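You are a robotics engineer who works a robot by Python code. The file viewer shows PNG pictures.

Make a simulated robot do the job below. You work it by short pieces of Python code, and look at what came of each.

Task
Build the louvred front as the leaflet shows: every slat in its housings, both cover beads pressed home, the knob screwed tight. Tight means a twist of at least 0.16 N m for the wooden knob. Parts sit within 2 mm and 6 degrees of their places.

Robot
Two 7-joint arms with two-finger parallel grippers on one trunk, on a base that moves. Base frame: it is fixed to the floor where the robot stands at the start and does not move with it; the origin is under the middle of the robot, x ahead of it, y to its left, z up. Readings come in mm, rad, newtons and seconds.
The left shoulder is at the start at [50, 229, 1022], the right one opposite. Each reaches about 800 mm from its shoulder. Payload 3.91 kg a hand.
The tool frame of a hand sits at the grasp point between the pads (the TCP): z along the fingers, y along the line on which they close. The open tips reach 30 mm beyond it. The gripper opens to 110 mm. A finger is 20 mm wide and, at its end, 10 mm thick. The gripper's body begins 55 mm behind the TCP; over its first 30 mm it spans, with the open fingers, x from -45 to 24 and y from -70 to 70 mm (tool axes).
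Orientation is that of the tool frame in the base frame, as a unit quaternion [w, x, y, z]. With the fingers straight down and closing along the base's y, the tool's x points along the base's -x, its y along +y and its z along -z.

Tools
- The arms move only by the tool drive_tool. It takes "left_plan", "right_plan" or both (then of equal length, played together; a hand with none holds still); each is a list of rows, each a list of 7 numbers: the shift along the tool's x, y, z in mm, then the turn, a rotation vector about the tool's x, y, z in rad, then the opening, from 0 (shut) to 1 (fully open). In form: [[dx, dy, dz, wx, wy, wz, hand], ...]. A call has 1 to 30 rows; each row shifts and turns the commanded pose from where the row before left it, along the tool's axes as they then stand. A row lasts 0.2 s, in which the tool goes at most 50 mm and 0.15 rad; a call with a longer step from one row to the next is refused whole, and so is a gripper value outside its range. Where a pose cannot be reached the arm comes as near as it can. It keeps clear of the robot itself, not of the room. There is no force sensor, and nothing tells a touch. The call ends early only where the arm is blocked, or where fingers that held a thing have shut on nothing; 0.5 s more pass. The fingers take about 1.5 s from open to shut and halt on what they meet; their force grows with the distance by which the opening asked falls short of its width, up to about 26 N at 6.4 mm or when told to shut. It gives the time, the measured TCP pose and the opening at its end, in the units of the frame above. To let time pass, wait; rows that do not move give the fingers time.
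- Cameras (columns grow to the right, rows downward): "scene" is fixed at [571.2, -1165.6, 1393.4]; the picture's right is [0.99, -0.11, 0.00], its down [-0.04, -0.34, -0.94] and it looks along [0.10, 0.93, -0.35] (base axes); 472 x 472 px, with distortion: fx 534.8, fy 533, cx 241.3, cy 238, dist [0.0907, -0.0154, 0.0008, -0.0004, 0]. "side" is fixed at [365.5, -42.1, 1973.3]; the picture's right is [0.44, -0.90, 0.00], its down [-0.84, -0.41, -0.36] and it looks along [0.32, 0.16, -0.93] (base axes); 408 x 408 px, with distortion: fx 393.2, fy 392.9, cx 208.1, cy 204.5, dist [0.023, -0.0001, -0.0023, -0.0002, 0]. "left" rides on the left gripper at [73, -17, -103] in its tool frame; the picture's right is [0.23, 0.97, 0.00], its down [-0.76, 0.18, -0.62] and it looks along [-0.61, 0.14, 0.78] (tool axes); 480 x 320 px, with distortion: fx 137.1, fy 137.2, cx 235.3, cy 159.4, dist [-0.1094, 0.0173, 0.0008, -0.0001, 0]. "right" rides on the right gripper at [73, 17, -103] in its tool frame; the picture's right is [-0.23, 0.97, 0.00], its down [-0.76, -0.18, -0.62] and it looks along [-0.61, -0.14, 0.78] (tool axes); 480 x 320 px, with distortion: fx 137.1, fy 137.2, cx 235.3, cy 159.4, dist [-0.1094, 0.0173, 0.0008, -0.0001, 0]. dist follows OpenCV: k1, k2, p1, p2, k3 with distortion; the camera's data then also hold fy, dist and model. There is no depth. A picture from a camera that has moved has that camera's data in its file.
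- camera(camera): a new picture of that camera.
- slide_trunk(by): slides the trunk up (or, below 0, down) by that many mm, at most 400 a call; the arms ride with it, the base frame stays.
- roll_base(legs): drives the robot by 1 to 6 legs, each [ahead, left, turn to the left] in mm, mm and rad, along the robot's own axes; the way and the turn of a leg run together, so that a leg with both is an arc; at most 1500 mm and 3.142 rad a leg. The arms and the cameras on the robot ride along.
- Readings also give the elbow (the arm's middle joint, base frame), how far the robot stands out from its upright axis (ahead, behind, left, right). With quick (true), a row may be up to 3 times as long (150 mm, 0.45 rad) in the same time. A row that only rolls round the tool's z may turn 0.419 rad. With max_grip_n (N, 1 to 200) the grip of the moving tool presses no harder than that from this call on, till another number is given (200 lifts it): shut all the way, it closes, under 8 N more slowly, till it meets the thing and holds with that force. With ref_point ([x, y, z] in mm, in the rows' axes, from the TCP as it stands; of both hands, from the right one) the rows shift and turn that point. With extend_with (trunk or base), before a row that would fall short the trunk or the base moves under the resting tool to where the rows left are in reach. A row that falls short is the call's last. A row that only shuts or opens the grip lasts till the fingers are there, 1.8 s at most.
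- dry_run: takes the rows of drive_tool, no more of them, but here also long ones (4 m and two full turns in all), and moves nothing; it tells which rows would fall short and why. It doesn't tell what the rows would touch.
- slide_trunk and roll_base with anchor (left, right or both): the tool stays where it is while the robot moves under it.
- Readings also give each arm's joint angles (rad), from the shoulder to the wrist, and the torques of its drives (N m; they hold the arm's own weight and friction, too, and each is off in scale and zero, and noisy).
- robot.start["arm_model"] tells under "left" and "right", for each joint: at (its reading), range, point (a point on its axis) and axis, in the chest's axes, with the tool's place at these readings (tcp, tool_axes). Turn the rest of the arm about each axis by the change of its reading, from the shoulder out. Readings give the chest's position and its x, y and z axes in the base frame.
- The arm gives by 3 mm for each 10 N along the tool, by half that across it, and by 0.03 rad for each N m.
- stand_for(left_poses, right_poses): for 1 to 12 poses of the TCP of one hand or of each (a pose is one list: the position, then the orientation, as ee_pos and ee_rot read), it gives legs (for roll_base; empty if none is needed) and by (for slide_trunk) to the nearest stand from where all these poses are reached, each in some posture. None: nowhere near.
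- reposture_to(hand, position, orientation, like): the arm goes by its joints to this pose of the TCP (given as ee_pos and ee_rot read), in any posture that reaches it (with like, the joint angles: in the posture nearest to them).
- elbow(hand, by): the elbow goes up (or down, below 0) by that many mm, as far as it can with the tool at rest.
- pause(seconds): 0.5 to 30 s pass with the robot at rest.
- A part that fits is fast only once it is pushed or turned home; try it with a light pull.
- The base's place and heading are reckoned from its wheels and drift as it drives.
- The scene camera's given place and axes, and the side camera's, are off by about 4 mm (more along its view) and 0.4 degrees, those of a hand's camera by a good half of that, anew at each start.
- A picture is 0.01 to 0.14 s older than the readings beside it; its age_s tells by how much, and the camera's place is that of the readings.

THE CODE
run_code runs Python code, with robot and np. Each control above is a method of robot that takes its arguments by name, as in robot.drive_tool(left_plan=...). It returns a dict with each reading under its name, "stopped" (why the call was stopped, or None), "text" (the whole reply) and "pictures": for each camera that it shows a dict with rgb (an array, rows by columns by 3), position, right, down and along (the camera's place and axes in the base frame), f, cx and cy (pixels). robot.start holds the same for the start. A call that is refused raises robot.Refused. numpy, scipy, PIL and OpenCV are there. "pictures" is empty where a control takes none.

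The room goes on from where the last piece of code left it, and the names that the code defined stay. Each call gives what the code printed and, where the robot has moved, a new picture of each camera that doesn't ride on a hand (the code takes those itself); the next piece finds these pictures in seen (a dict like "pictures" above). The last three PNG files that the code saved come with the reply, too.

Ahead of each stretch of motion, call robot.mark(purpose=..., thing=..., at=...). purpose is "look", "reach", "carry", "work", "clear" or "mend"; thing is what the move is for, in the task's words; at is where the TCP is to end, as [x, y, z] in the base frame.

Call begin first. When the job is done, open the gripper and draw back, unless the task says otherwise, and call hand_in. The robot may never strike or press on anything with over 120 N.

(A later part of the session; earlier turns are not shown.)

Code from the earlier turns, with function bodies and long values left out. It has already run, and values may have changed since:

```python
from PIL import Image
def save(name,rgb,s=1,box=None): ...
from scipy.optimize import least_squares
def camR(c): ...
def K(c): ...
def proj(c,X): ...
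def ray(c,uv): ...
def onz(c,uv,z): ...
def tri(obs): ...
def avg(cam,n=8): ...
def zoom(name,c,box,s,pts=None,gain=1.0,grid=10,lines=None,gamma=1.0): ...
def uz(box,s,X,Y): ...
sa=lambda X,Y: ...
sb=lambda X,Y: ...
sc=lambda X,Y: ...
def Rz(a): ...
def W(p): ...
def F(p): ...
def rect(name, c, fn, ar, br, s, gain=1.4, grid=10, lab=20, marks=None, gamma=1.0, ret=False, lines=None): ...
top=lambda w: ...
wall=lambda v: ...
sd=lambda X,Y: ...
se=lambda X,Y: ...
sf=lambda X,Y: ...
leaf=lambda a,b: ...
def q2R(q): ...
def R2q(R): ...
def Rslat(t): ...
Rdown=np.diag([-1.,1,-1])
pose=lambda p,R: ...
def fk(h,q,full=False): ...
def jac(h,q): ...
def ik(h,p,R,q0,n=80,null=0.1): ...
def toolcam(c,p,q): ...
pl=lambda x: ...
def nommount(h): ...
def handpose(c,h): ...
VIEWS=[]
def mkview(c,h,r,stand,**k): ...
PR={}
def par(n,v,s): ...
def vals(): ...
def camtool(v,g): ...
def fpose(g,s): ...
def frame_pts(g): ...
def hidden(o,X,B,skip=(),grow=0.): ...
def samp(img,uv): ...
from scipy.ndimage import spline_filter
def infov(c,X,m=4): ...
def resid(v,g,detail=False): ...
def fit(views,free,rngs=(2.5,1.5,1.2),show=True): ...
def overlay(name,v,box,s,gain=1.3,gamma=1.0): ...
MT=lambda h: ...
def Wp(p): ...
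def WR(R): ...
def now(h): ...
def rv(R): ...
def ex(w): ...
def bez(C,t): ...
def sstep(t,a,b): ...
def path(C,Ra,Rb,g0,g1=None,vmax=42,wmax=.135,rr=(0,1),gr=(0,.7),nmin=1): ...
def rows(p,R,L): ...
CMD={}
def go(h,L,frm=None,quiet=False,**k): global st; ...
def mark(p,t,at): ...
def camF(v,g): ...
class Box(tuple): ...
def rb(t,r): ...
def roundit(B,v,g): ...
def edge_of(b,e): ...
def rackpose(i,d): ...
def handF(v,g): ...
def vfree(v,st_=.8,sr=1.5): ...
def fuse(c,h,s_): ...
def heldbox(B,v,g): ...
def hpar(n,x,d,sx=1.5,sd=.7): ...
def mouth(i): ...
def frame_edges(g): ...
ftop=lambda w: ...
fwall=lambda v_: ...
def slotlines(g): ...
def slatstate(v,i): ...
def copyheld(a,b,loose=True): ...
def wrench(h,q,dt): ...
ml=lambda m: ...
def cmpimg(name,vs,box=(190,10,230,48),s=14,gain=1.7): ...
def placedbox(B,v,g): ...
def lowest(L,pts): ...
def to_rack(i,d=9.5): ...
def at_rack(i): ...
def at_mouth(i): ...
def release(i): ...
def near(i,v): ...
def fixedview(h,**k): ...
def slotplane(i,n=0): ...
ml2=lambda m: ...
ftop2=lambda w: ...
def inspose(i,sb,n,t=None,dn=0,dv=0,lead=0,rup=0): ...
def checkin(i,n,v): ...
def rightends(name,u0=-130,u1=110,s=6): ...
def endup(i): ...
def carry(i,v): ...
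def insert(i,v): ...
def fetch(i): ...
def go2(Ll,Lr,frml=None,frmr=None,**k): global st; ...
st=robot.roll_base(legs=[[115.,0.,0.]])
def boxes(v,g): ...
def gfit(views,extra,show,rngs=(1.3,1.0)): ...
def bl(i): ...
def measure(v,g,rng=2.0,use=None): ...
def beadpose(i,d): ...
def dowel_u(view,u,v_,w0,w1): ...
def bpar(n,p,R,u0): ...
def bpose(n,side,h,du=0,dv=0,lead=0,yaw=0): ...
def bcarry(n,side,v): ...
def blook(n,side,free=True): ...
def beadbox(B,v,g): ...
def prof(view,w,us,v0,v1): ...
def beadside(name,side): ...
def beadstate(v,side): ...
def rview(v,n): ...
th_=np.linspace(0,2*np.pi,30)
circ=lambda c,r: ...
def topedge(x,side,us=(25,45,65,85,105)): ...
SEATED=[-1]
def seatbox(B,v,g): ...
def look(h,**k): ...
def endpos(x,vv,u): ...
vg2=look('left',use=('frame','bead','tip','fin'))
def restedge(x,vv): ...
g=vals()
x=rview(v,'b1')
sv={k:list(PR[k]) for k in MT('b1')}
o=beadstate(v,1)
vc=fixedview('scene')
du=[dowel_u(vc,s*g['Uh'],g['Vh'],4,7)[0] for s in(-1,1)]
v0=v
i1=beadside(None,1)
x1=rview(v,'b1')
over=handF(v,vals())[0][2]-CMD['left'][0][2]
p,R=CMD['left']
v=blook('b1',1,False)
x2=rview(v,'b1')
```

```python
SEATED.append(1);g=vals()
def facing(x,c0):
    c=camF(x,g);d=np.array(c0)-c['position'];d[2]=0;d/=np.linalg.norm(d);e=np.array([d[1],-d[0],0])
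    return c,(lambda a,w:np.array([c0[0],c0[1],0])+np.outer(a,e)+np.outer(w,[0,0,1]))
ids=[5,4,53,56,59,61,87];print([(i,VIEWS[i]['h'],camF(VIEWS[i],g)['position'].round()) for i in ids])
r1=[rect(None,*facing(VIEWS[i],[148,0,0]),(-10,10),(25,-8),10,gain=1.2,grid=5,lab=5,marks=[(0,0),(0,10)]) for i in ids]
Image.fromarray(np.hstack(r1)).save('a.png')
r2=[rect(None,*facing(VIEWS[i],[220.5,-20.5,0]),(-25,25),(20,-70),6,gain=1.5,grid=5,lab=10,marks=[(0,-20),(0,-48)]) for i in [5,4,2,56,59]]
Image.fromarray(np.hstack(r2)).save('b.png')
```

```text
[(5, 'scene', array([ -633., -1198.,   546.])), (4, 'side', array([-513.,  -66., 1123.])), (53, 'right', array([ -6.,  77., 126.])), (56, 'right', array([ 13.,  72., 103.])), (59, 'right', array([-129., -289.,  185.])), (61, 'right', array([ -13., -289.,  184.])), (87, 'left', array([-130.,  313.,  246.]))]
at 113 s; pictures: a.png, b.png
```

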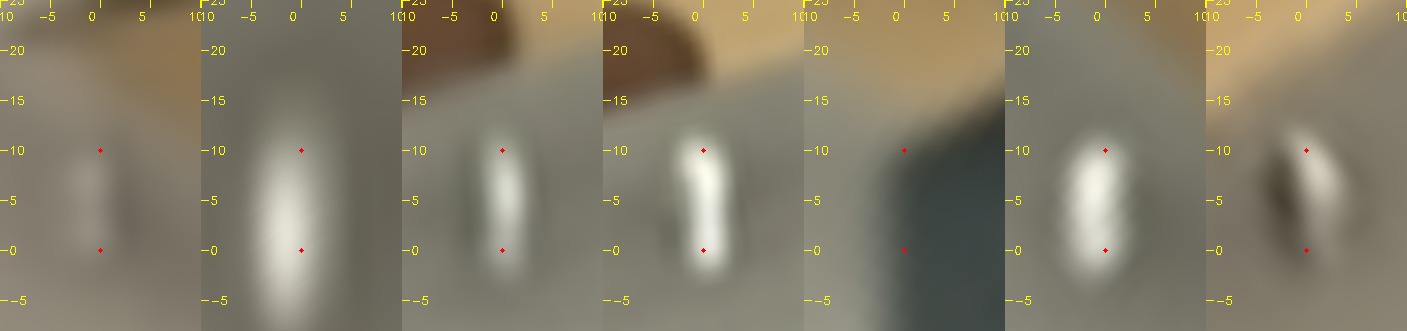

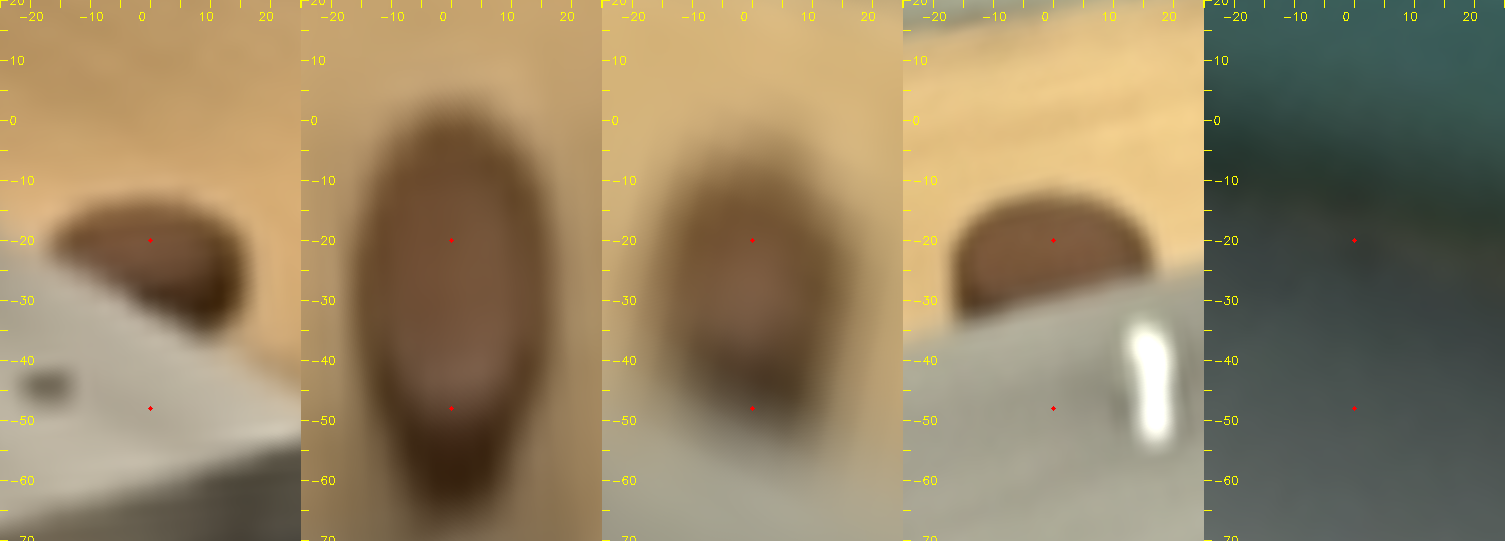

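```python
o,Rf=fpose(g,2);Ac=np.array(st['chest axes']).T
def tochest(p,R): return (o+Rf@np.array(p,float)-st['chest position'])@Ac,Ac.T@Rf@R
q=st['right_joint angles'];print(q)
for p_ in([140,-150,95],[215,-20.5,70],[220.5,-20.5,-5],[148,0,60],[148,0,43]):
    q,e,mg=ik('right',*tochest(p_,Rdown),q,null=0.);print(p_,q,round(e,2))
```

```text
[1.957, 0.997, -2.14, 1.838, -1.426, 1.285, -2.525]
[140, -150, 95] [ 1.85  0.49 -2.03  1.46 -1.28  1.28 -2.27] 0.0
[215, -20.5, 70] [ 1.64 -0.06 -1.97  0.67 -1.21  1.38 -2.46] 0.0
[220.5, -20.5, -5] [ 1.47 -0.16 -2.    0.45 -1.23  1.3  -2.56] 0.0
[148, 0, 60] [ 1.72  0.06 -2.    1.13 -1.24  1.27 -2.15] 0.0
[148, 0, 43] [ 1.69  0.05 -2.01  1.12 -1.26  1.24 -2.15] 0.0
at 113 s; pictures: none, as the robot has not moved
```

```python
p,R=CMD['left'];pl_park=np.array([25,235,85.])
mark("clear","second cover bead",pl_park)
go('left',[(p,R,26)],quiet=True)
p1=p+[0,0,22];Ll=[(p+[0,0,8],R,28),(p1,R,34)]+path([p1,p1+[0,10,28],pl_park],R,R,34,70,vmax=30)
x=look('right',use=('frame',));fit([x],vfree(x,.6,1.3),(1.5,1),False);pr,Rr=handF(x,vals());Rk=Rz(.1)@Rdown
Lr=path([pr,[150,-120,105],[218,-20.5,100],[219,-20.5,55]],Rr,Rk,58,54,vmax=40)
print(len(Ll),len(Lr));mark("reach","knob",[220.5,-20.5,-5])
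go2(Ll,Lr,frmr=(pr,Rr))
vk=look('right',use=('frame','tip','fin'));fit([vk],vfree(vk,.8,1.6),(2.5,1.5,1));vlp=look('left',use=('frame',));fit([vlp],vfree(vlp,.8,1.6),(2.5,1.5,1));g=vals();print(handF(vk,g)[0])
overlay('a.png',vk,(80,0,400,190),5);overlay('b.png',vlp,(0,80,160,200),8)
rect('c.png',camF(vk,g),ftop2(-21),(10,-50),(250,190),14,gain=1.5,grid=5,lab=10,marks=[(-20.5+16*np.cos(a),220.5+16*np.sin(a)) for a in th_])
```

```text
9 11
t 117.4 11 None [(array([ 25.09, 233.83,  85.44]), 69.7, [1.812, 0.965, -1.934, 2.009, 1.627, -1.367, 1.012]), (array([220.93, -18.82,  54.93]), 55.0, [1.588, -0.101, -1.948, 0.567, -1.239, 1.388, -2.604])]
v107tx=-0.77(0.13) v107ty=-0.29(0.42) v107tz=0.38(0.43) v107rx=-0.18(1.52) v107ry=0.40(1.57) v107rz=0.61(1.16)
107 right 186 med 0.08 []
v108tx=-0.08(0.60) v108ty=0.68(0.35) v108tz=-0.31(0.61) v108rx=0.19(1.47) v108ry=0.04(1.51) v108rz=0.15(1.44)
108 left 91 med 0.14 []
[220.8  -20.23  55.28]
at 117 s; pictures: scene, side, a.png, b.png, c.png
```

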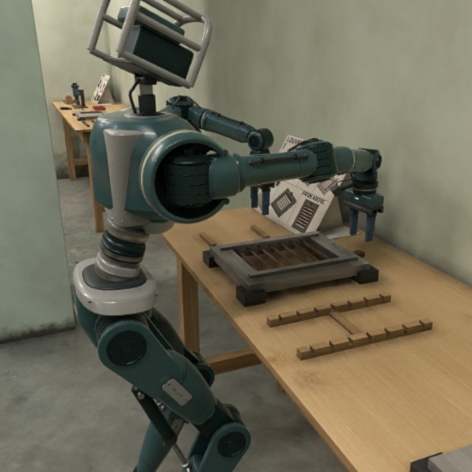

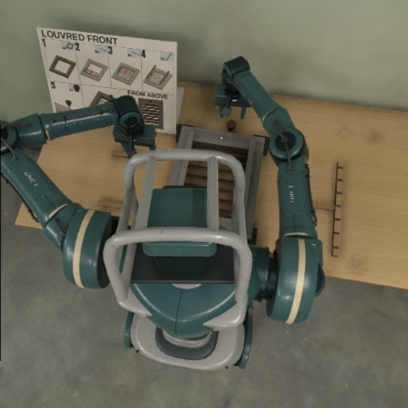

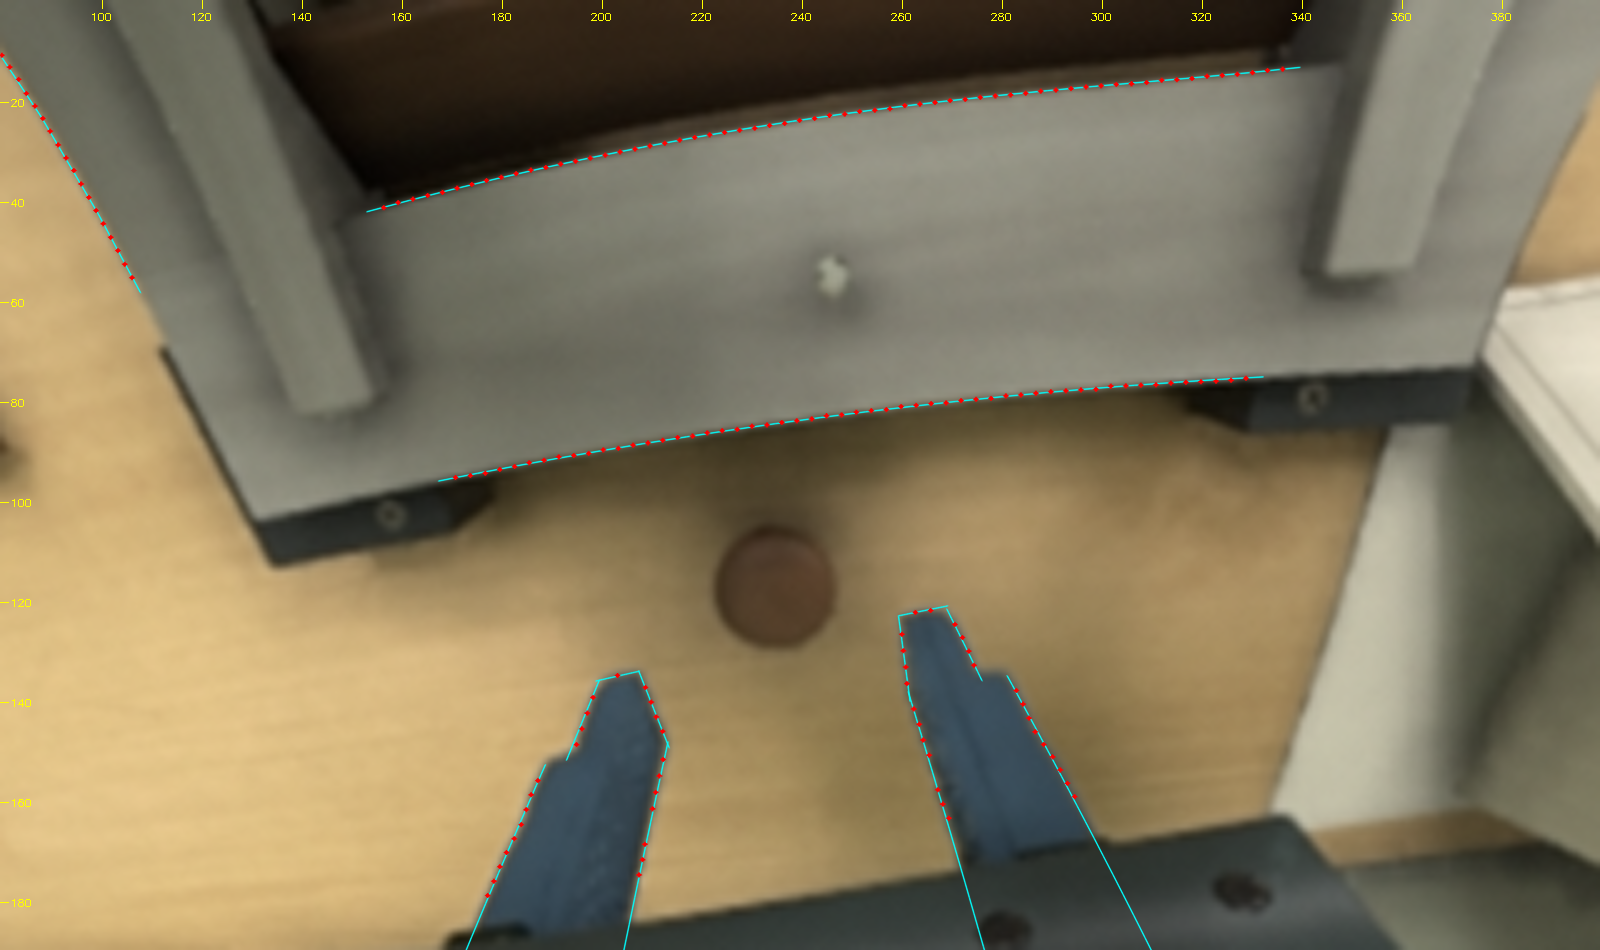

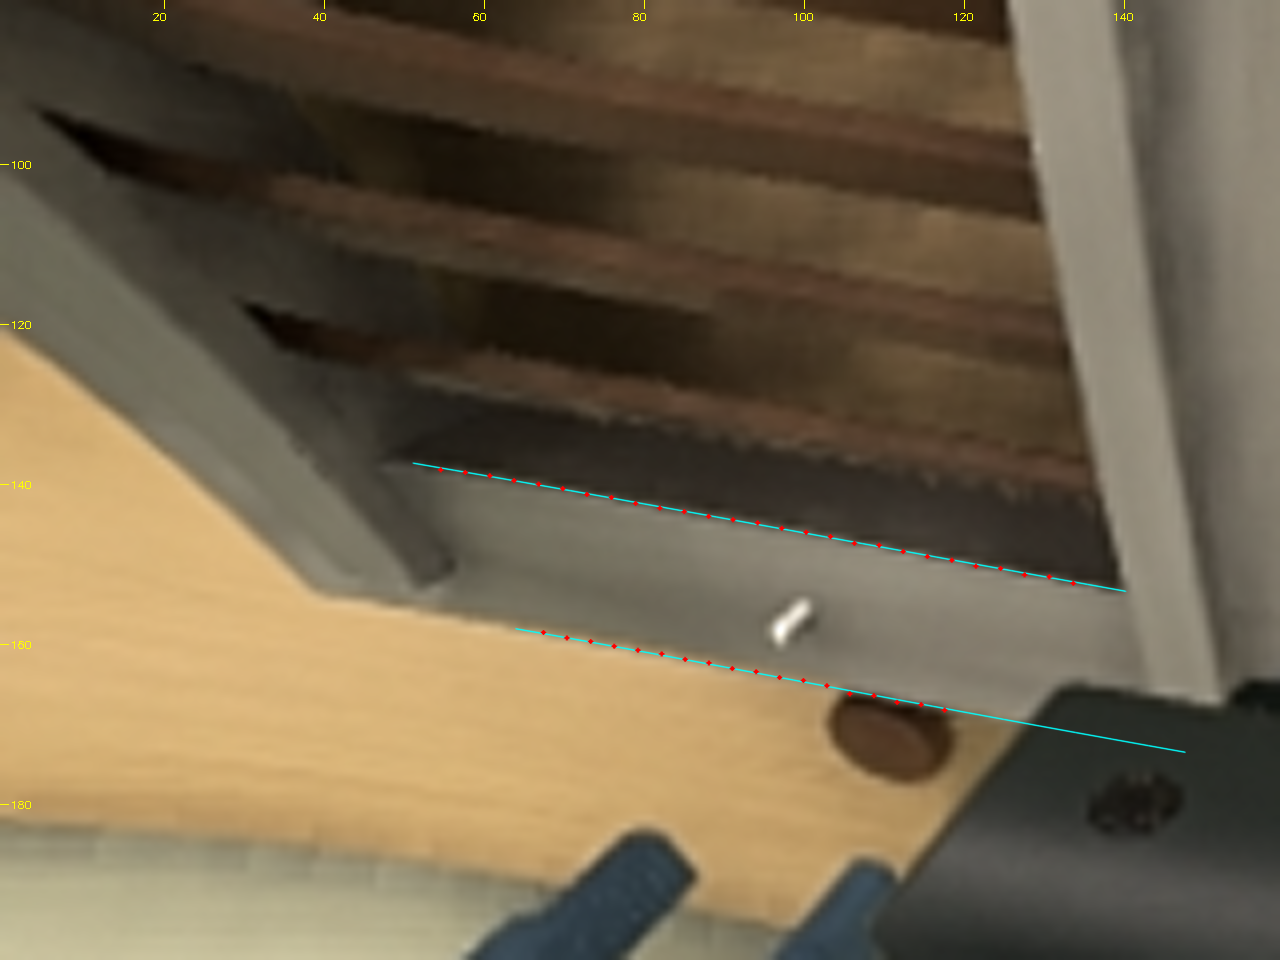

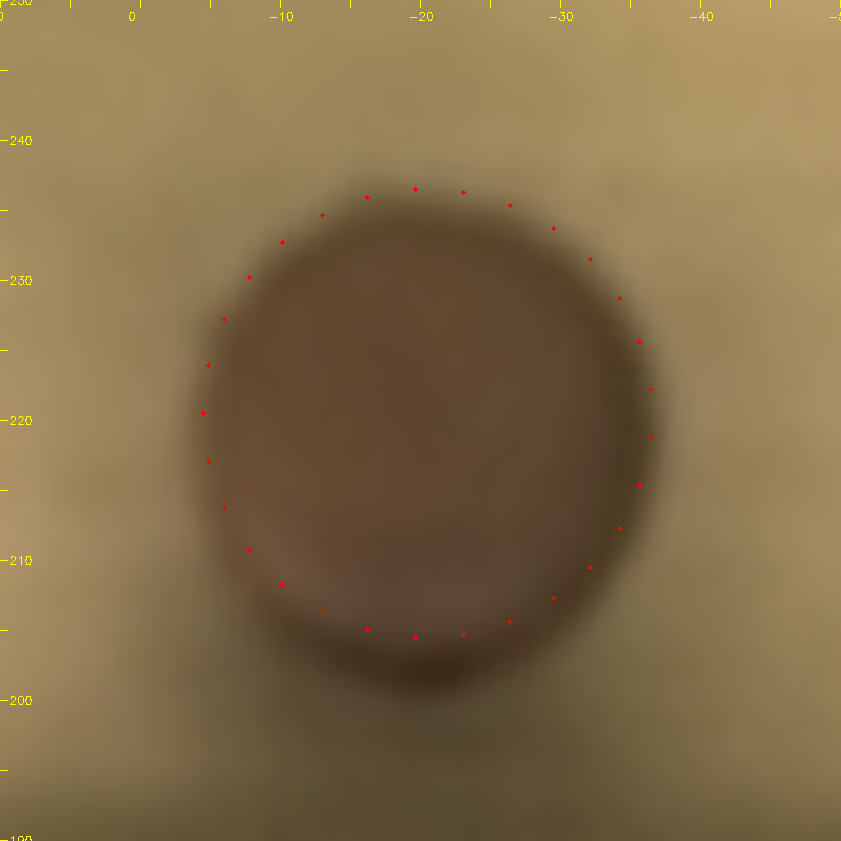

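```python
rect('b.png',camF(vk,g),ftop2(9),(10,-10),(158,138),30,gain=1.4,grid=1,lab=5,marks=[(2.3*np.cos(a),147.9+2.3*np.sin(a)) for a in th_])
p,R=handF(vk,g);pg=np.array([220.4,-20.7,-6])
go('right',path([p,pg+[0,0,30],pg+[0,0,4]],R,Rk,54,vmax=28)+[(pg,Rk,54)],frm=(p,R))
vk2=look('right',use=('frame','tip','fin','seat'));fit([vk2],vfree(vk2,.8,1.6),(2.5,1.5,1));g=vals();print(handF(vk2,g)[0],1000*rv(Rk.T@handF(vk2,g)[1]))
overlay('a.png',vk2,(40,0,440,190),4)
rect('c.png',camF(vk2,g),ftop2(-22),(10,-50),(250,190),12,gain=1.5,grid=5,lab=10,marks=[(-20.6+16.3*np.cos(a),220.4+16.3*np.sin(a)) for a in th_])
```

```text
t 118.8 n 5 stop None at [218.51 -21.28  -7.41] err(tool) [ 1.93 -0.38  1.41] rot mrad [ 2.28  1.09 -5.19] read-cam [-0.67  1.27 -0.64] w 55.0 
   q [1.463, -0.147, -1.967, 0.459, -1.274, 1.311, -2.658] tq [19.19, -0.45, 2.76, -1.41, -0.11, 0.0, 0.11] chest [472.0, 56.7, 1142.5]
v109tx=-0.54(0.05) v109ty=-0.64(0.23) v109tz=0.11(0.16) v109rx=-0.71(1.45) v109ry=-0.41(1.55) v109rz=0.58(0.80)
109 right 217 med 0.23 []
[218.63 -21.41  -6.99] [ 2.76  1.27 -6.01]
at 119 s; pictures: scene, side, b.png, a.png, c.png
```

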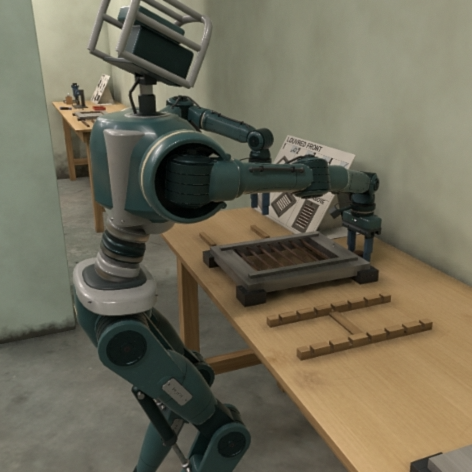

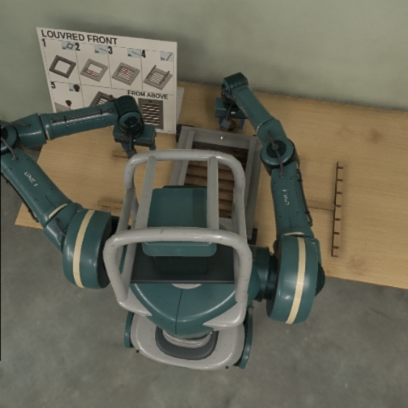

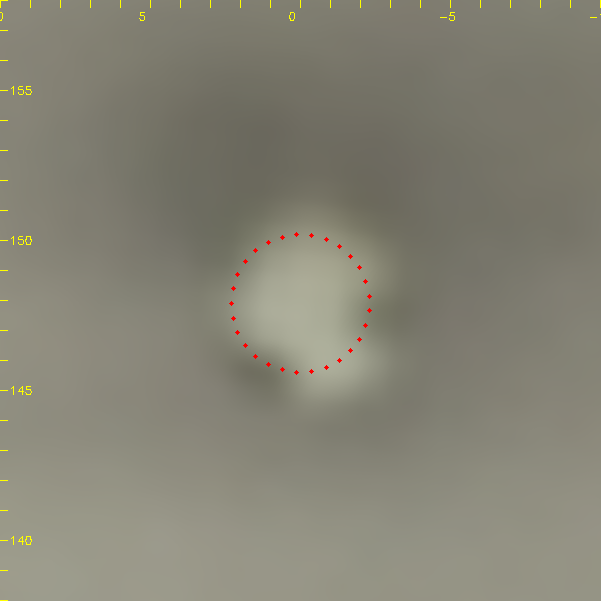

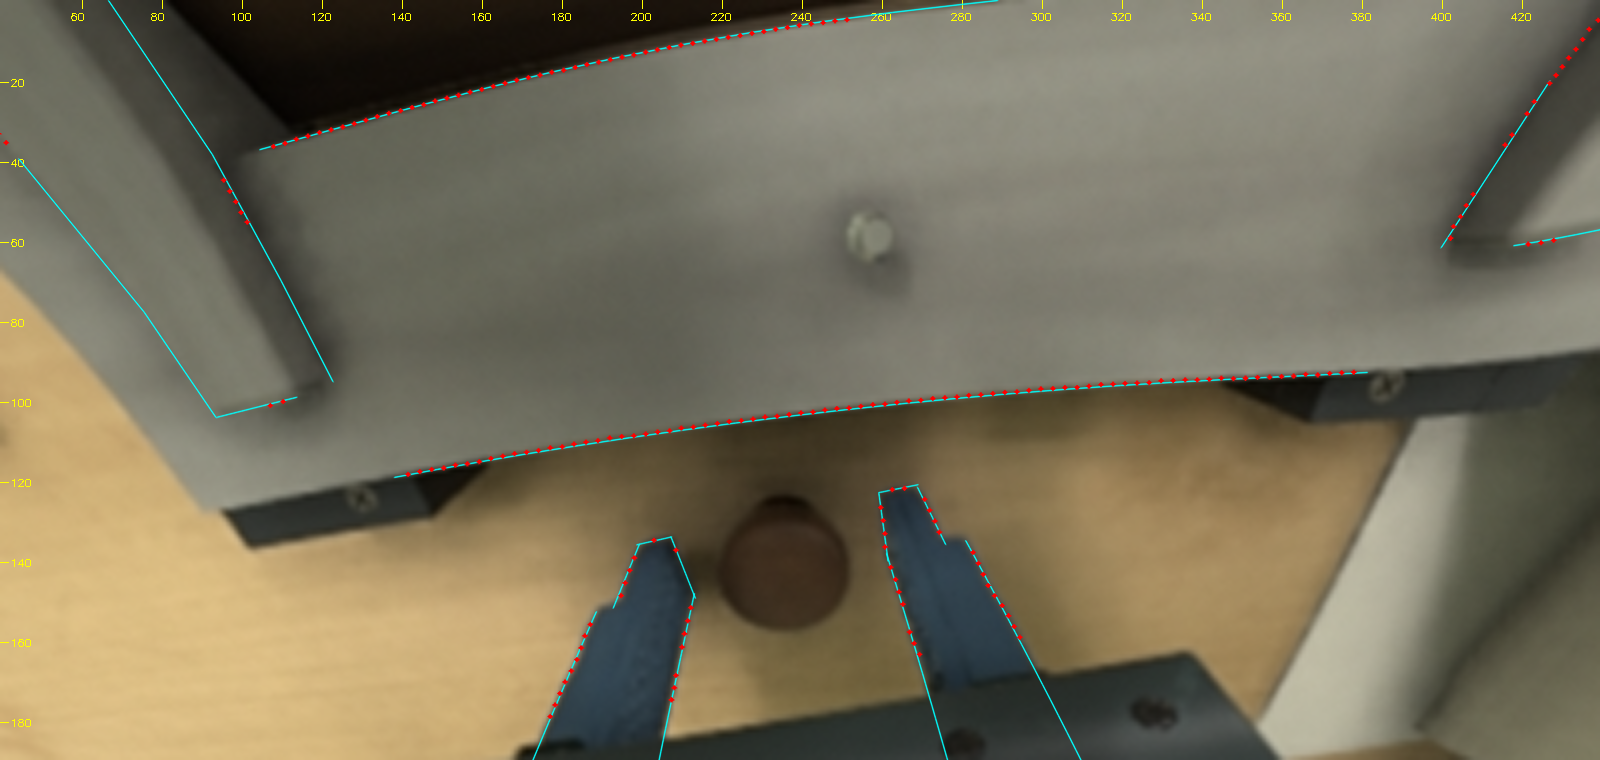

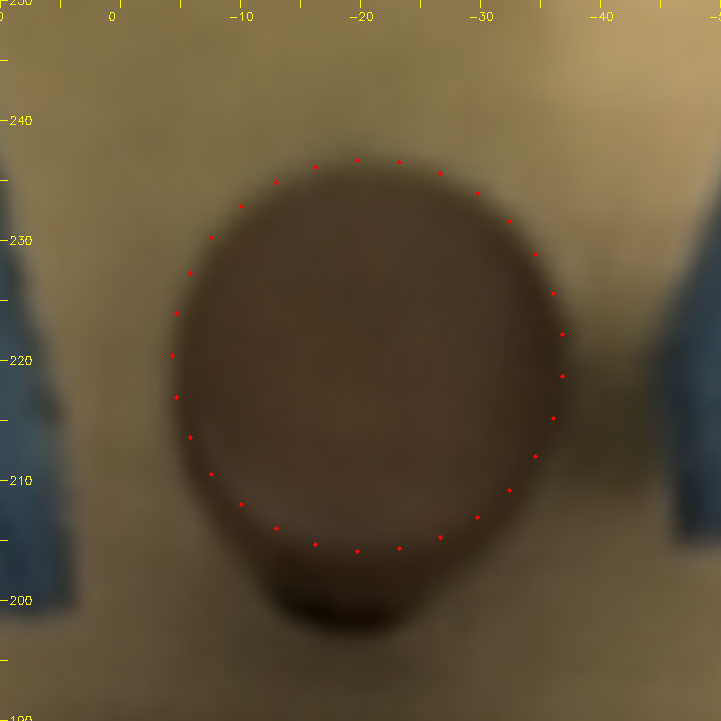

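```python
vk2['use']=('frame','tip','fin');fit([vk2],vfree(vk2,.8,1.6),(1.5,1));g=vals()
def knobpts(x,R=np.eye(3)):
    u,v_,wt,Rr,rr,hc=x;a=np.linspace(0,2*np.pi,90,endpoint=False)
    prof_=[(Rr-rr+rr*np.sin(t),-rr+rr*np.cos(t)) for t in np.linspace(0,np.pi/2,7)]+[(Rr,-hc)]
    return np.vstack([np.c_[r*np.cos(a),r*np.sin(a),0*a+z] for r,z in prof_])@R.T+[u,v_,wt]
def kmeas(view,x,span,rng=2):
    c=camF(view,g);X=knobpts(x);uv=proj(c,X);cen=proj(c,[x[0],x[1],x[2]-4])[0];up=proj(c,[x[0],x[1],x[2]+6])[0]-cen;a0=np.arctan2(up[1],up[0]);out=[]
    if 'sp' not in view: view['sp']=np.stack([spline_filter(np.asarray(c['rgb'],float)[...,k]) for k in range(3)],-1)
    ss=np.arange(-rng-.5,rng+.51,.0625)
    for a in a0+np.radians(np.arange(span[0],span[1]+1,10)):
        n=np.array([np.cos(a),np.sin(a)]);pt=uv[(uv@n).argmax()];pr=samp(view['sp'],pt+ss[:,None]*n);gm=np.linalg.norm(pr[16:]-pr[:-16],axis=1);j=gm.argmax()
        if 0<j<len(gm)-1: out.append((n,(pt+ss[8+j]*n)@n))
    return c,out
KV=[(vk,(-130,130)),(vk2,(-125,125)),(vlp,(-80,80)),(VIEWS[5],(-60,80)),(VIEWS[56],(-75,75)),(VIEWS[53],(-75,75)),(VIEWS[4],(-110,110))]
kx=np.array([220.4,-20.6,-20.5,16.3,3,10])
for rng in(2,1.2):
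    M=[kmeas(x,kx,s,rng) for x,s in KV]
    def f(x):
        X=knobpts(x);return np.concatenate([[(proj(c,X)@n).max()-d for n,d in o] for c,o in M]+[[(x[4]-3)*.15]])
    r_=least_squares(f,kx,loss='soft_l1',f_scale=.25);kx=r_.x
print(kx,np.abs(r_.fun).mean(),np.sqrt(np.diag(np.linalg.inv(r_.jac.T@r_.jac)))*.25,handF(vk2,g)[0])
rect('b.png',camF(vk2,g),ftop2(10),(10,-10),(158,138),30,gain=1.4,grid=1,lab=5,marks=[(2.3*np.cos(a),147.9+2.3*np.sin(a)) for a in th_])
```

```text
v109tx=-0.45(0.06) v109ty=-0.03(0.39) v109tz=0.59(0.24) v109rx=0.01(1.50) v109ry=0.16(1.58) v109rz=0.64(1.12)
109 right 185 med 0.12 []
[219.81 -20.31 -19.05  16.86   4.14   8.43] 0.1428000506454884 [0.16 0.06 0.41 0.11 0.91 1.11] [218.72 -20.8   -6.5 ]
at 119 s; pictures: b.png
```

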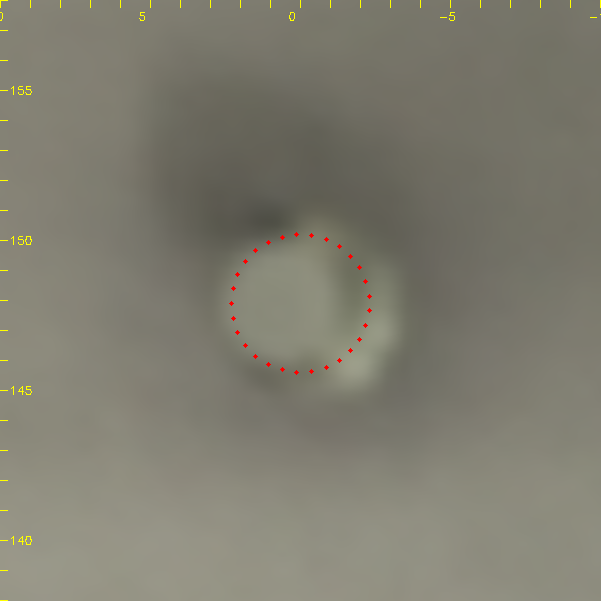

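```python
p,R=handF(vk2,g);pg=np.array([kx[0],kx[1],p[2]])
go('right',[(pg,R,46),(pg,R,0)],frm=(p,R))
vk3=look('right',use=('frame',));fit([vk3],vfree(vk3,.8,1.6),(2,1.2,1));g=vals();p,R=handF(vk3,g)
def knob_in_hand(view,x0):
    x=x0.copy()
    for rng in(2.5,1.2):
        c,o=kmeas(view,x,(-50,50),rng)
        x[:2]=least_squares(lambda y:[(proj(c,knobpts(np.r_[y,x[2:]]))@n).max()-d for n,d in o],x[:2],loss='soft_l1',f_scale=.25).x
    p,R=handF(view,vals());return x,(x[:3]-p)@R
kx3,kt=knob_in_hand(vk3,kx);print(p,1000*rv(Rk.T@R),kx3,kt,knob_in_hand(vk2,kx))
cmpimg('a.png',[vk2,vk3],(190,100,280,185),8,1.7)
# foot of the knob: near rim of its base as seen in the picture
c=camF(vk2,g);print([onz(c,proj(c,[197.2,-19.3,-22]),w)[0] for w in(-47,-48,-49,-50)])
```

```text
t 119.5 n 2 stop None at [219.54 -19.73  -6.2 ] err(tool) [ 0.21  0.6  -0.31] rot mrad [ 0.48 -2.1   1.81] read-cam [-0.75  0.3  -0.23] w 32.6 
   q [1.461, -0.157, -1.965, 0.44, -1.272, 1.314, -2.665] tq [18.57, -0.72, 2.64, -1.26, -0.01, 0.03, 0.11] chest [472.0, 56.6, 1142.5]
v110tx=-0.29(0.06) v110ty=-0.72(0.39) v110tz=0.58(0.24) v110rx=-0.44(1.51) v110ry=0.27(1.58) v110rz=1.26(1.13)
110 right 131 med 0.08 []
[219.96 -20.27  -5.46] [ 1.91  0.21 -5.12] [220.74 -20.19 -19.05  16.86   4.14   8.43] [-0.78  0.02 13.59] (array([220.01, -20.25, -19.05,  16.86,   4.14,   8.43]), array([-1.36,  0.43, 12.54]))
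[array([208.23, -20.92, -47.  ]), array([208.67, -20.98, -48.  ]), array([209.11, -21.05, -49.  ]), array([209.55, -21.11, -50.  ])]
at 120 s; pictures: scene, side, a.png
```

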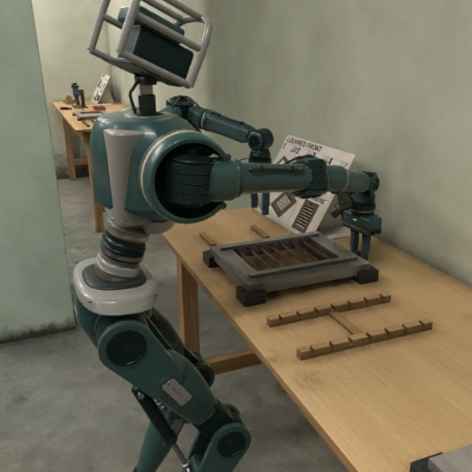

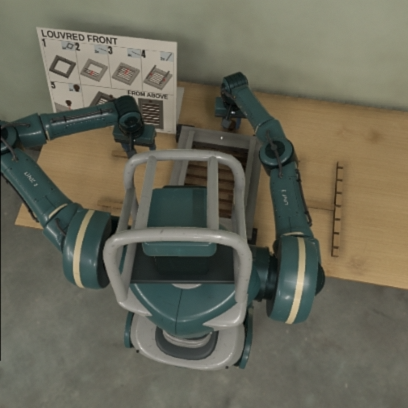

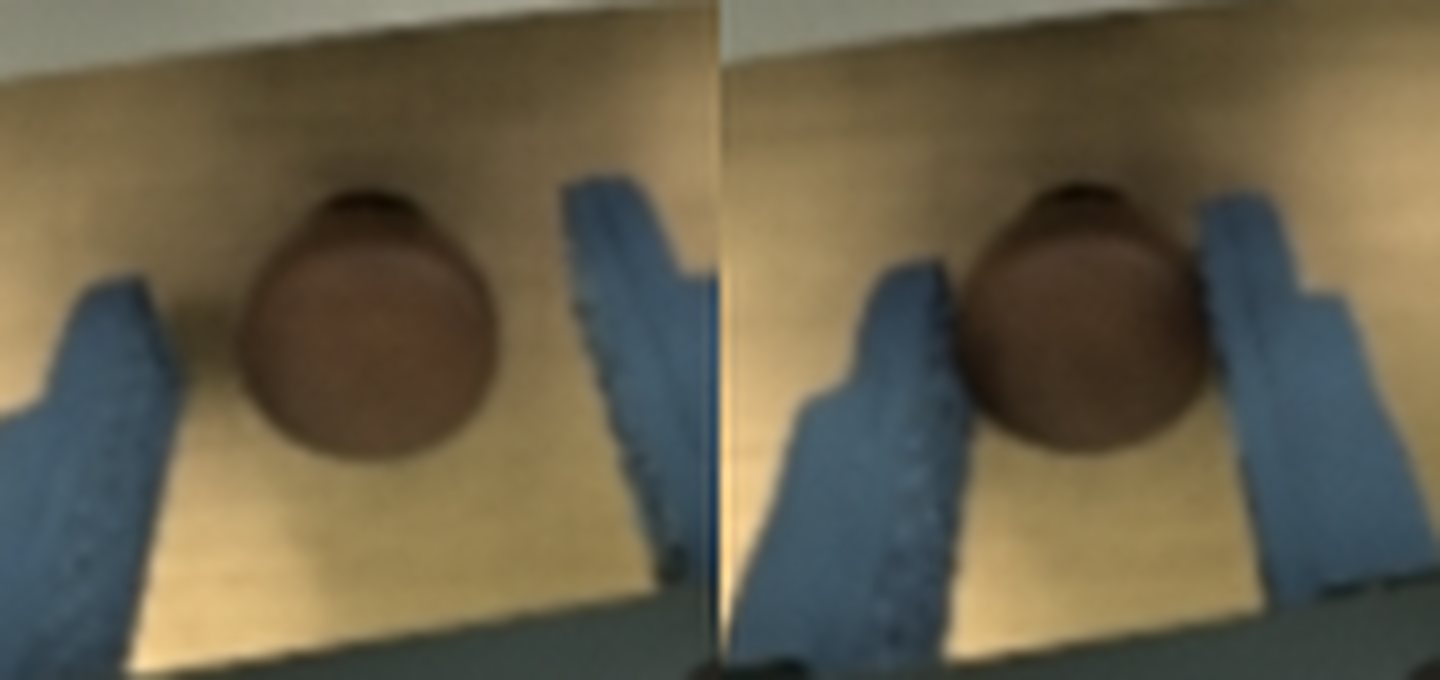

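```python
KT=np.array([-.25,0,42.]);STUD=np.array([147.9,.15,0])
def kpose(h,yaw,d=(0,0)):
    R=Rz(yaw)@Rdown;return STUD+[d[0],d[1],h]-R@KT,R
p[2]=-6;Y0=.66;pe,Re=kpose(22,Y0);p1=p+[0,0,25]
L=[(p+[0,0,8],R,0),(p1,R,0)]+path([p1,p1+[0,0,55],pe+[0,0,25],pe],R,Re,0,vmax=30)+[kpose(h,Y0)+(0,) for h in(17,14.5)]
print(lowest(L,[KT]));d=robot.dry_run(right_plan=rows(p,R,L))['text'];assert d.startswith('every row'),d
mark("carry","knob",kpose(4,Y0)[0]);go('right',L,frm=(p,R))
def klook(show=True):
    v=look('right',use=('frame',));fit([v],vfree(v,.8,1.6),(2.5,1.3,1),show);p,R=handF(v,vals())
    print('knob foot from stud',p+R@KT-STUD,'lean mrad',1000*R[:2,2],'cmd err',p-v['cmd'][0],1000*rv(v['cmd'][1].T@R));return v
def kside(name):
    g=vals();vc=fixedview('scene');x=look('left',use=('frame',));vfree(x)
    x['p'],x['R']=vlp['p'],vlp['R']
    for a,b in zip(MT('v%d'%x['id']),MT('v%d'%vlp['id'])): PR[a][0]=PR[b][0]
    im=np.hstack([rect(None,*facing(y,STUD),(-35,35),(50,-15),9,gain=1.6,grid=5,lab=10,marks=[(0,0),(0,10),(-10.5,0),(10.5,0)]) for y in(vc,x)])
    if name: Image.fromarray(im).save(name)
    return im
v=klook();overlay('a.png',v,(40,0,440,190),4);kside('b.png');vfree0=v
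```

```text
[(219, -20, -39), (219, -20, -22), (219, -20, -14), (213, -18, 3), (197, -13, 21), (176, -7, 32), (157, -2, 32), (148, 0, 26), (147, 0, 22), (147, 0, 17), (147, 0, 14)]
t 122.1 n 11 stop None at [147.01   0.63  55.83] err(tool) [0.16 0.92 0.67] rot mrad [-3.37 -2.07  3.07] read-cam [-0.92 -1.08  0.29] w 32.6 
   q [1.689, 0.07, -1.96, 1.126, -1.288, 1.283, -2.805] tq [17.58, -0.18, 5.4, -1.74, -0.1, 0.04, 0.06] chest [472.0, 56.7, 1142.3]
v111tx=-0.50(0.20) v111ty=-0.39(0.30) v111tz=0.66(0.22) v111rx=-0.26(1.51) v111ry=0.12(1.50) v111rz=0.48(1.41)
111 right 129 med 0.09 []
knob foot from stud [-0.12 -0.3  14.01] lean mrad [-1.61  2.43] cmd err [-0.05 -0.41 -0.49] [-2.91 -0.22  2.98]
at 122 s; pictures: scene, side, a.png, b.png
```

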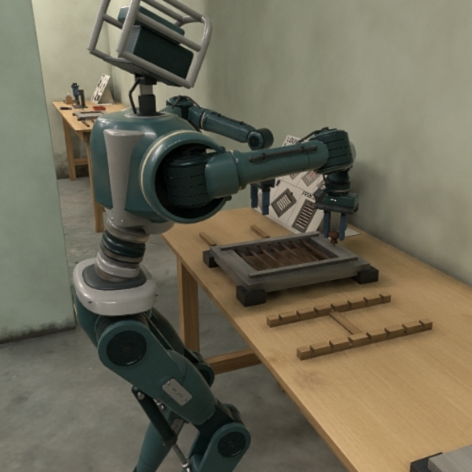

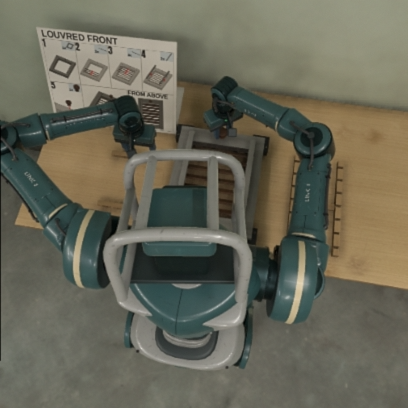

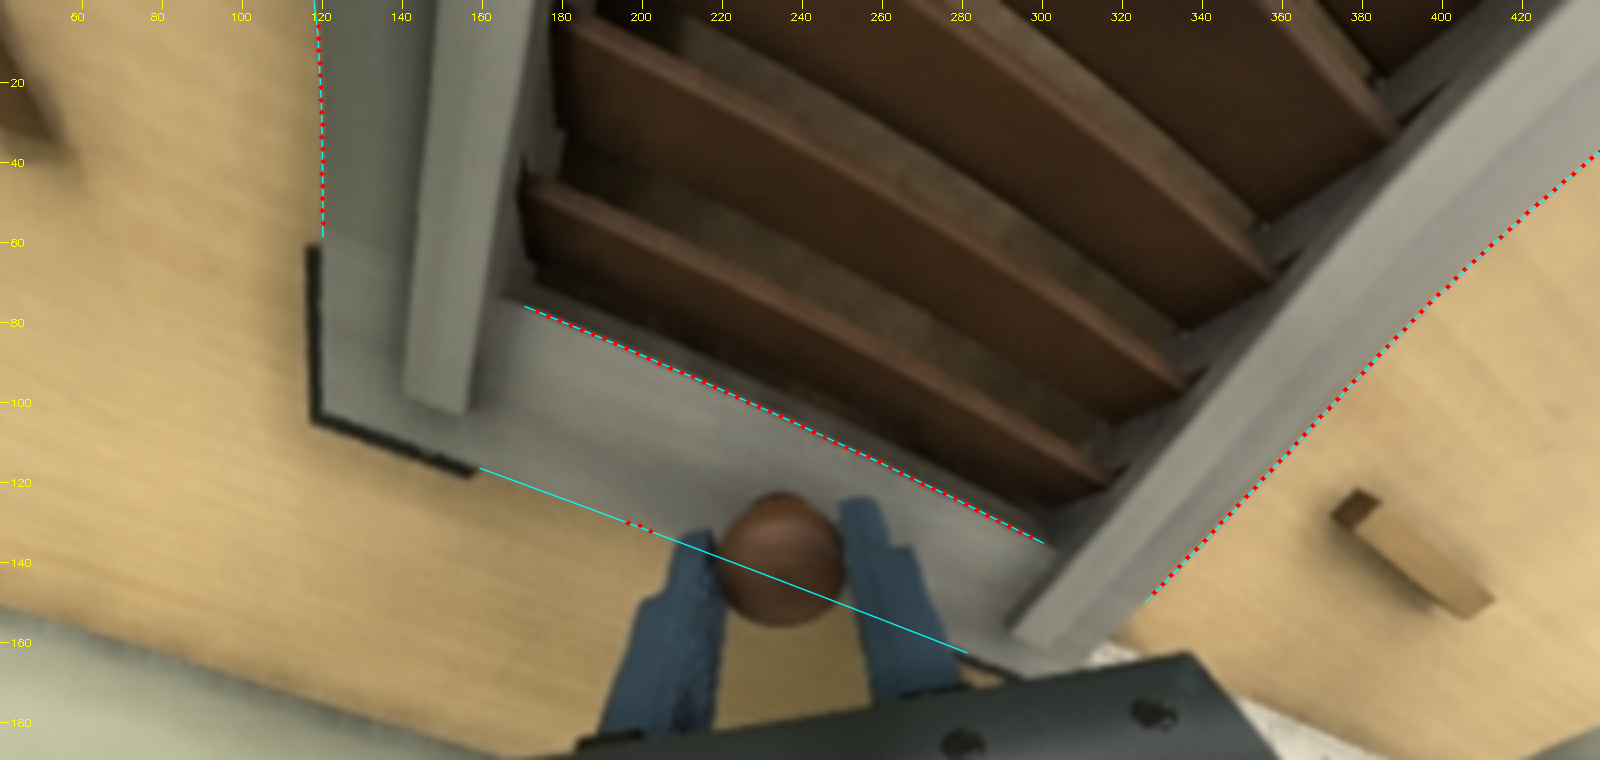

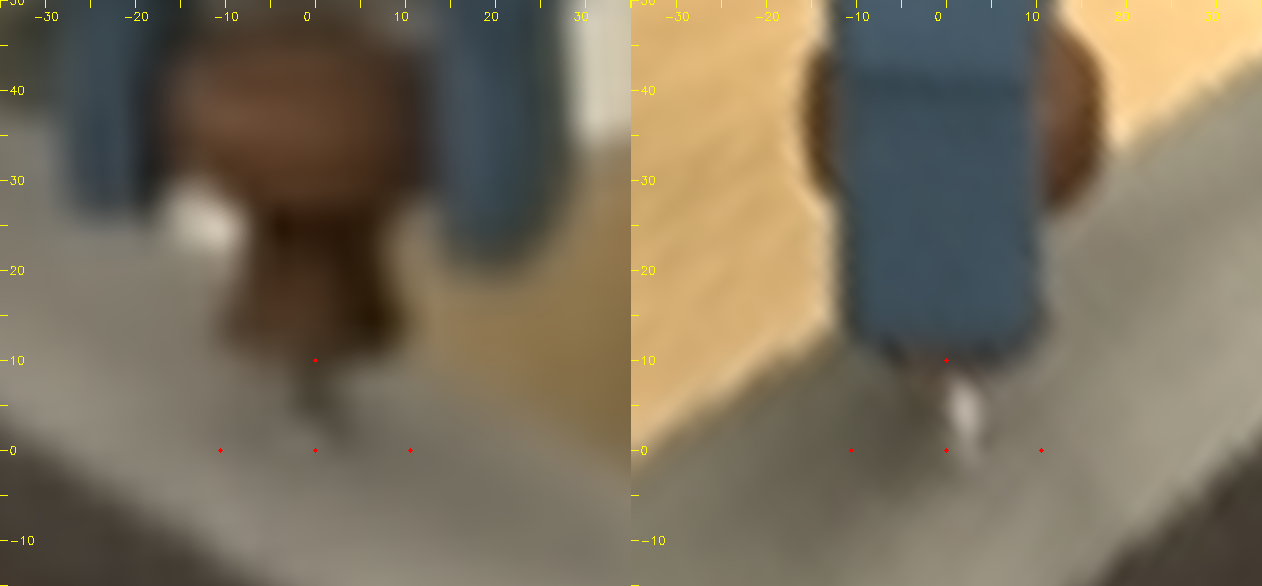

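```python
KT[2]=42.8
p,R=CMD['right'];go('right',[(p+[.1,.3,-d],R,0) for d in(2.5,5,7.5,9.5)]);v=klook(False);print(wrench('right',v['q'],np.array(v['tq'])-np.array(vfree0['tq']))[0]);kside('b.png')
```

```text
t 123.2 n 4 stop None at [146.77  -0.35  47.84] err(tool) [ 1.21  0.13 -0.83] rot mrad [-4.86  0.25  3.15] read-cam [-0.49 -0.48 -0.1 ] w 32.6 
   q [1.674, 0.066, -1.965, 1.121, -1.297, 1.271, -2.805] tq [17.5, -0.21, 5.24, -1.73, -0.09, 0.05, 0.04] chest [472.0, 56.7, 1142.3]
knob foot from stud [-0.27 -0.68  4.72] lean mrad [-2.23  2.42] cmd err [-0.28 -1.09  0.52] [-3.28  0.28  2.67]
[ 0.16  0.09 -0.32  0.02 -0.05  0.02]
at 123 s; pictures: scene, side, b.png
```

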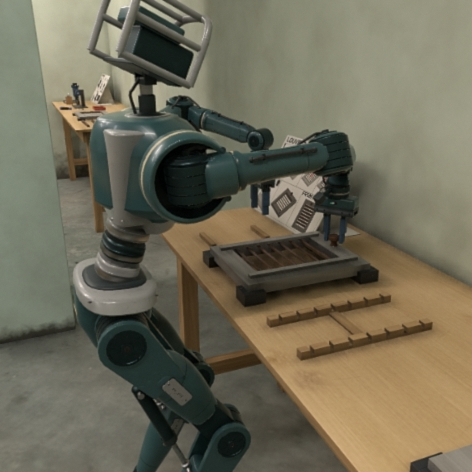

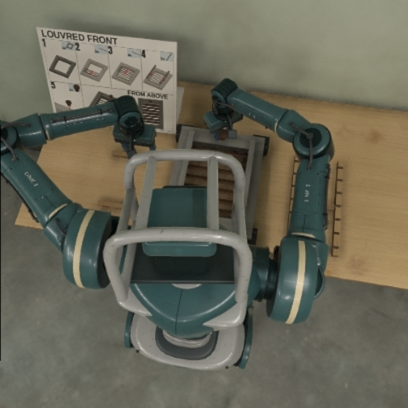

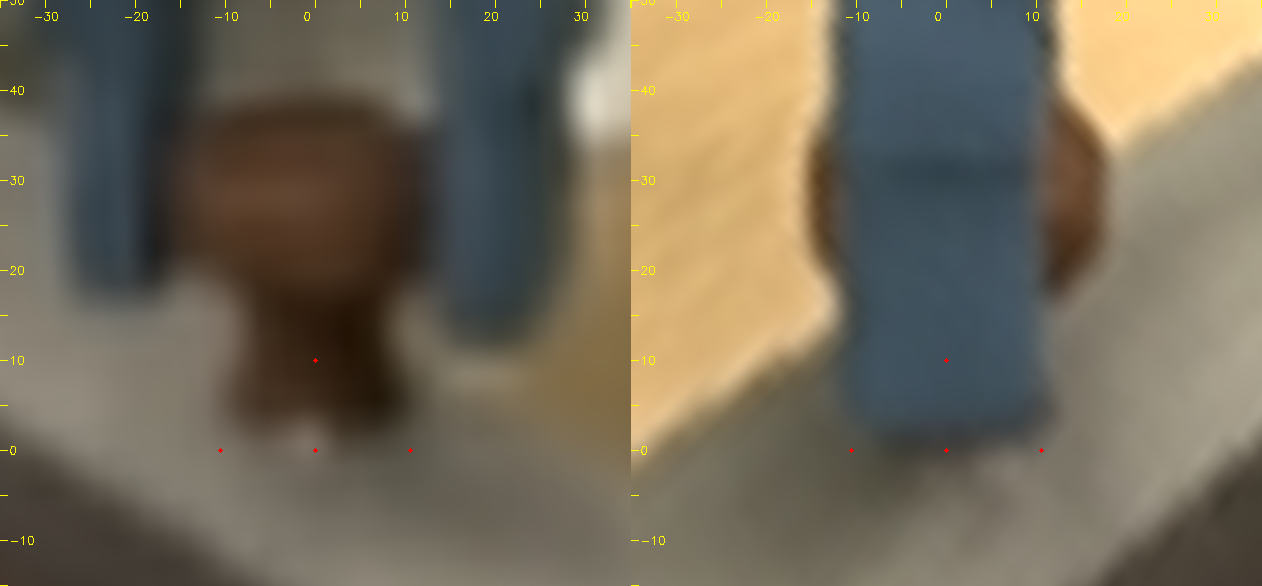

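```python
p,R=CMD['right'];go('right',[(p+[.1,.4,-d],R,0) for d in(2,3.5,4.7)]);v=klook(False);print(wrench('right',v['q'],np.array(v['tq'])-np.array(vfree0['tq']))[0]);kside('b.png')
```

```text
t 123.9 n 3 stop None at [147.18   0.47  46.95] err(tool) [ 0.71  0.26 -4.65] rot mrad [-0.03 -0.19  3.96] read-cam [-0.46  0.08 -0.59] w 32.6 
   q [1.67, 0.061, -1.965, 1.112, -1.297, 1.272, -2.808] tq [14.01, -1.18, 4.23, -1.68, -0.22, -0.72, 0.04] chest [469.3, 56.9, 1143.0]
knob foot from stud [-0.06 -0.26  3.59] lean mrad [-0.57 -0.19] cmd err [-0.24 -0.95  4.09] [-0.2   0.56  2.85]
[ 5.82 -0.48 -8.69  0.06 -0.35  0.02]
at 124 s; pictures: scene, side, b.png
```

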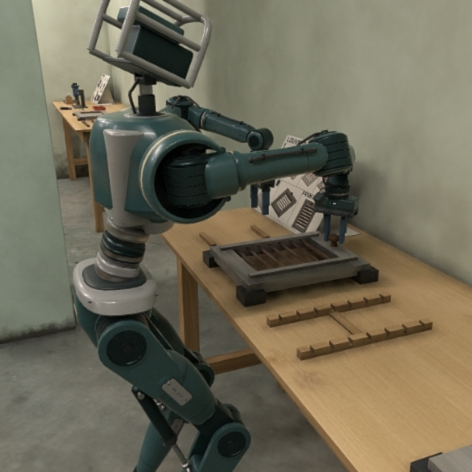

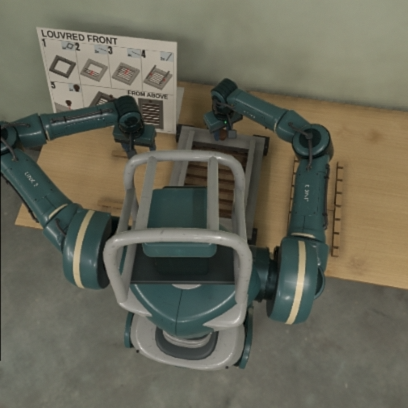

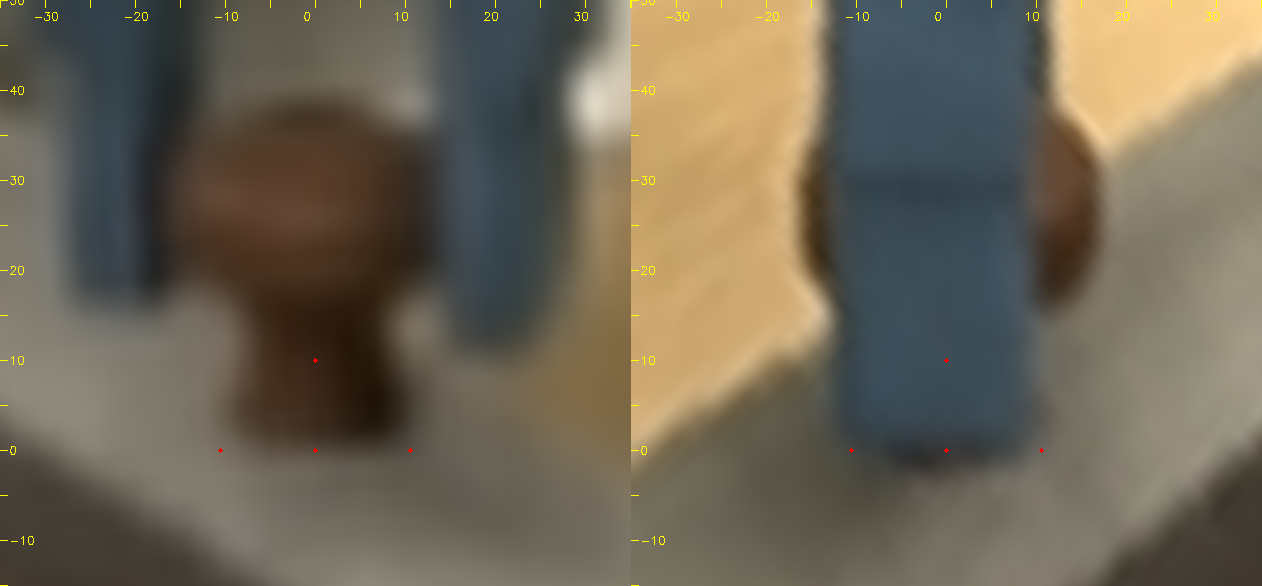

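```python
def roll(steps,grip=0,dz=None,quiet=True):
    p,R=CMD['right'];L=[]
    for i,a in enumerate(steps):
        R=R@ex([0,0,a]);p=p+R[:,2]*(dz[i] if dz and i<len(dz) else 0);L.append((p,R,grip))
    return go('right',L,quiet=quiet)
_rows=rows
def rows(p,R,L): return [[round(x,7) for x in r] for r in _rows(p,R,L)]
mark("work","knob",kpose(0,0)[0])
roll([.14,.3]+[.4]*6+[.2],dz=[-1.2],quiet=False);v=klook(False);print(wrench('right',v['q'],np.array(v['tq'])-np.array(vfree0['tq']))[0]);kside('b.png');cmpimg('a.png',[vfree0,v],(190,100,280,185),8,1.7)
```

```text
t 126.3 n 9 stop None at [147.5    1.06  44.83] err(tool) [-0.04 -0.54 -1.33] rot mrad [-2.24  5.11  3.77] read-cam [-0.3   0.15 -2.21] w 32.6 
   q [1.81, -0.014, -2.227, 1.122, -1.021, 1.119, 0.169] tq [16.12, -0.39, 4.39, -2.13, 0.02, -0.68, 0.11] chest [471.7, 56.9, 1142.0]
knob foot from stud [-0.1  -0.42  2.54] lean mrad [4.62 1.55] cmd err [-0.12 -0.87  1.84] [-2.06  4.41  0.73]
[-4.   -1.71 -5.25 -0.5   0.08 -0.06]
at 126 s; pictures: scene, side, b.png, a.png
```

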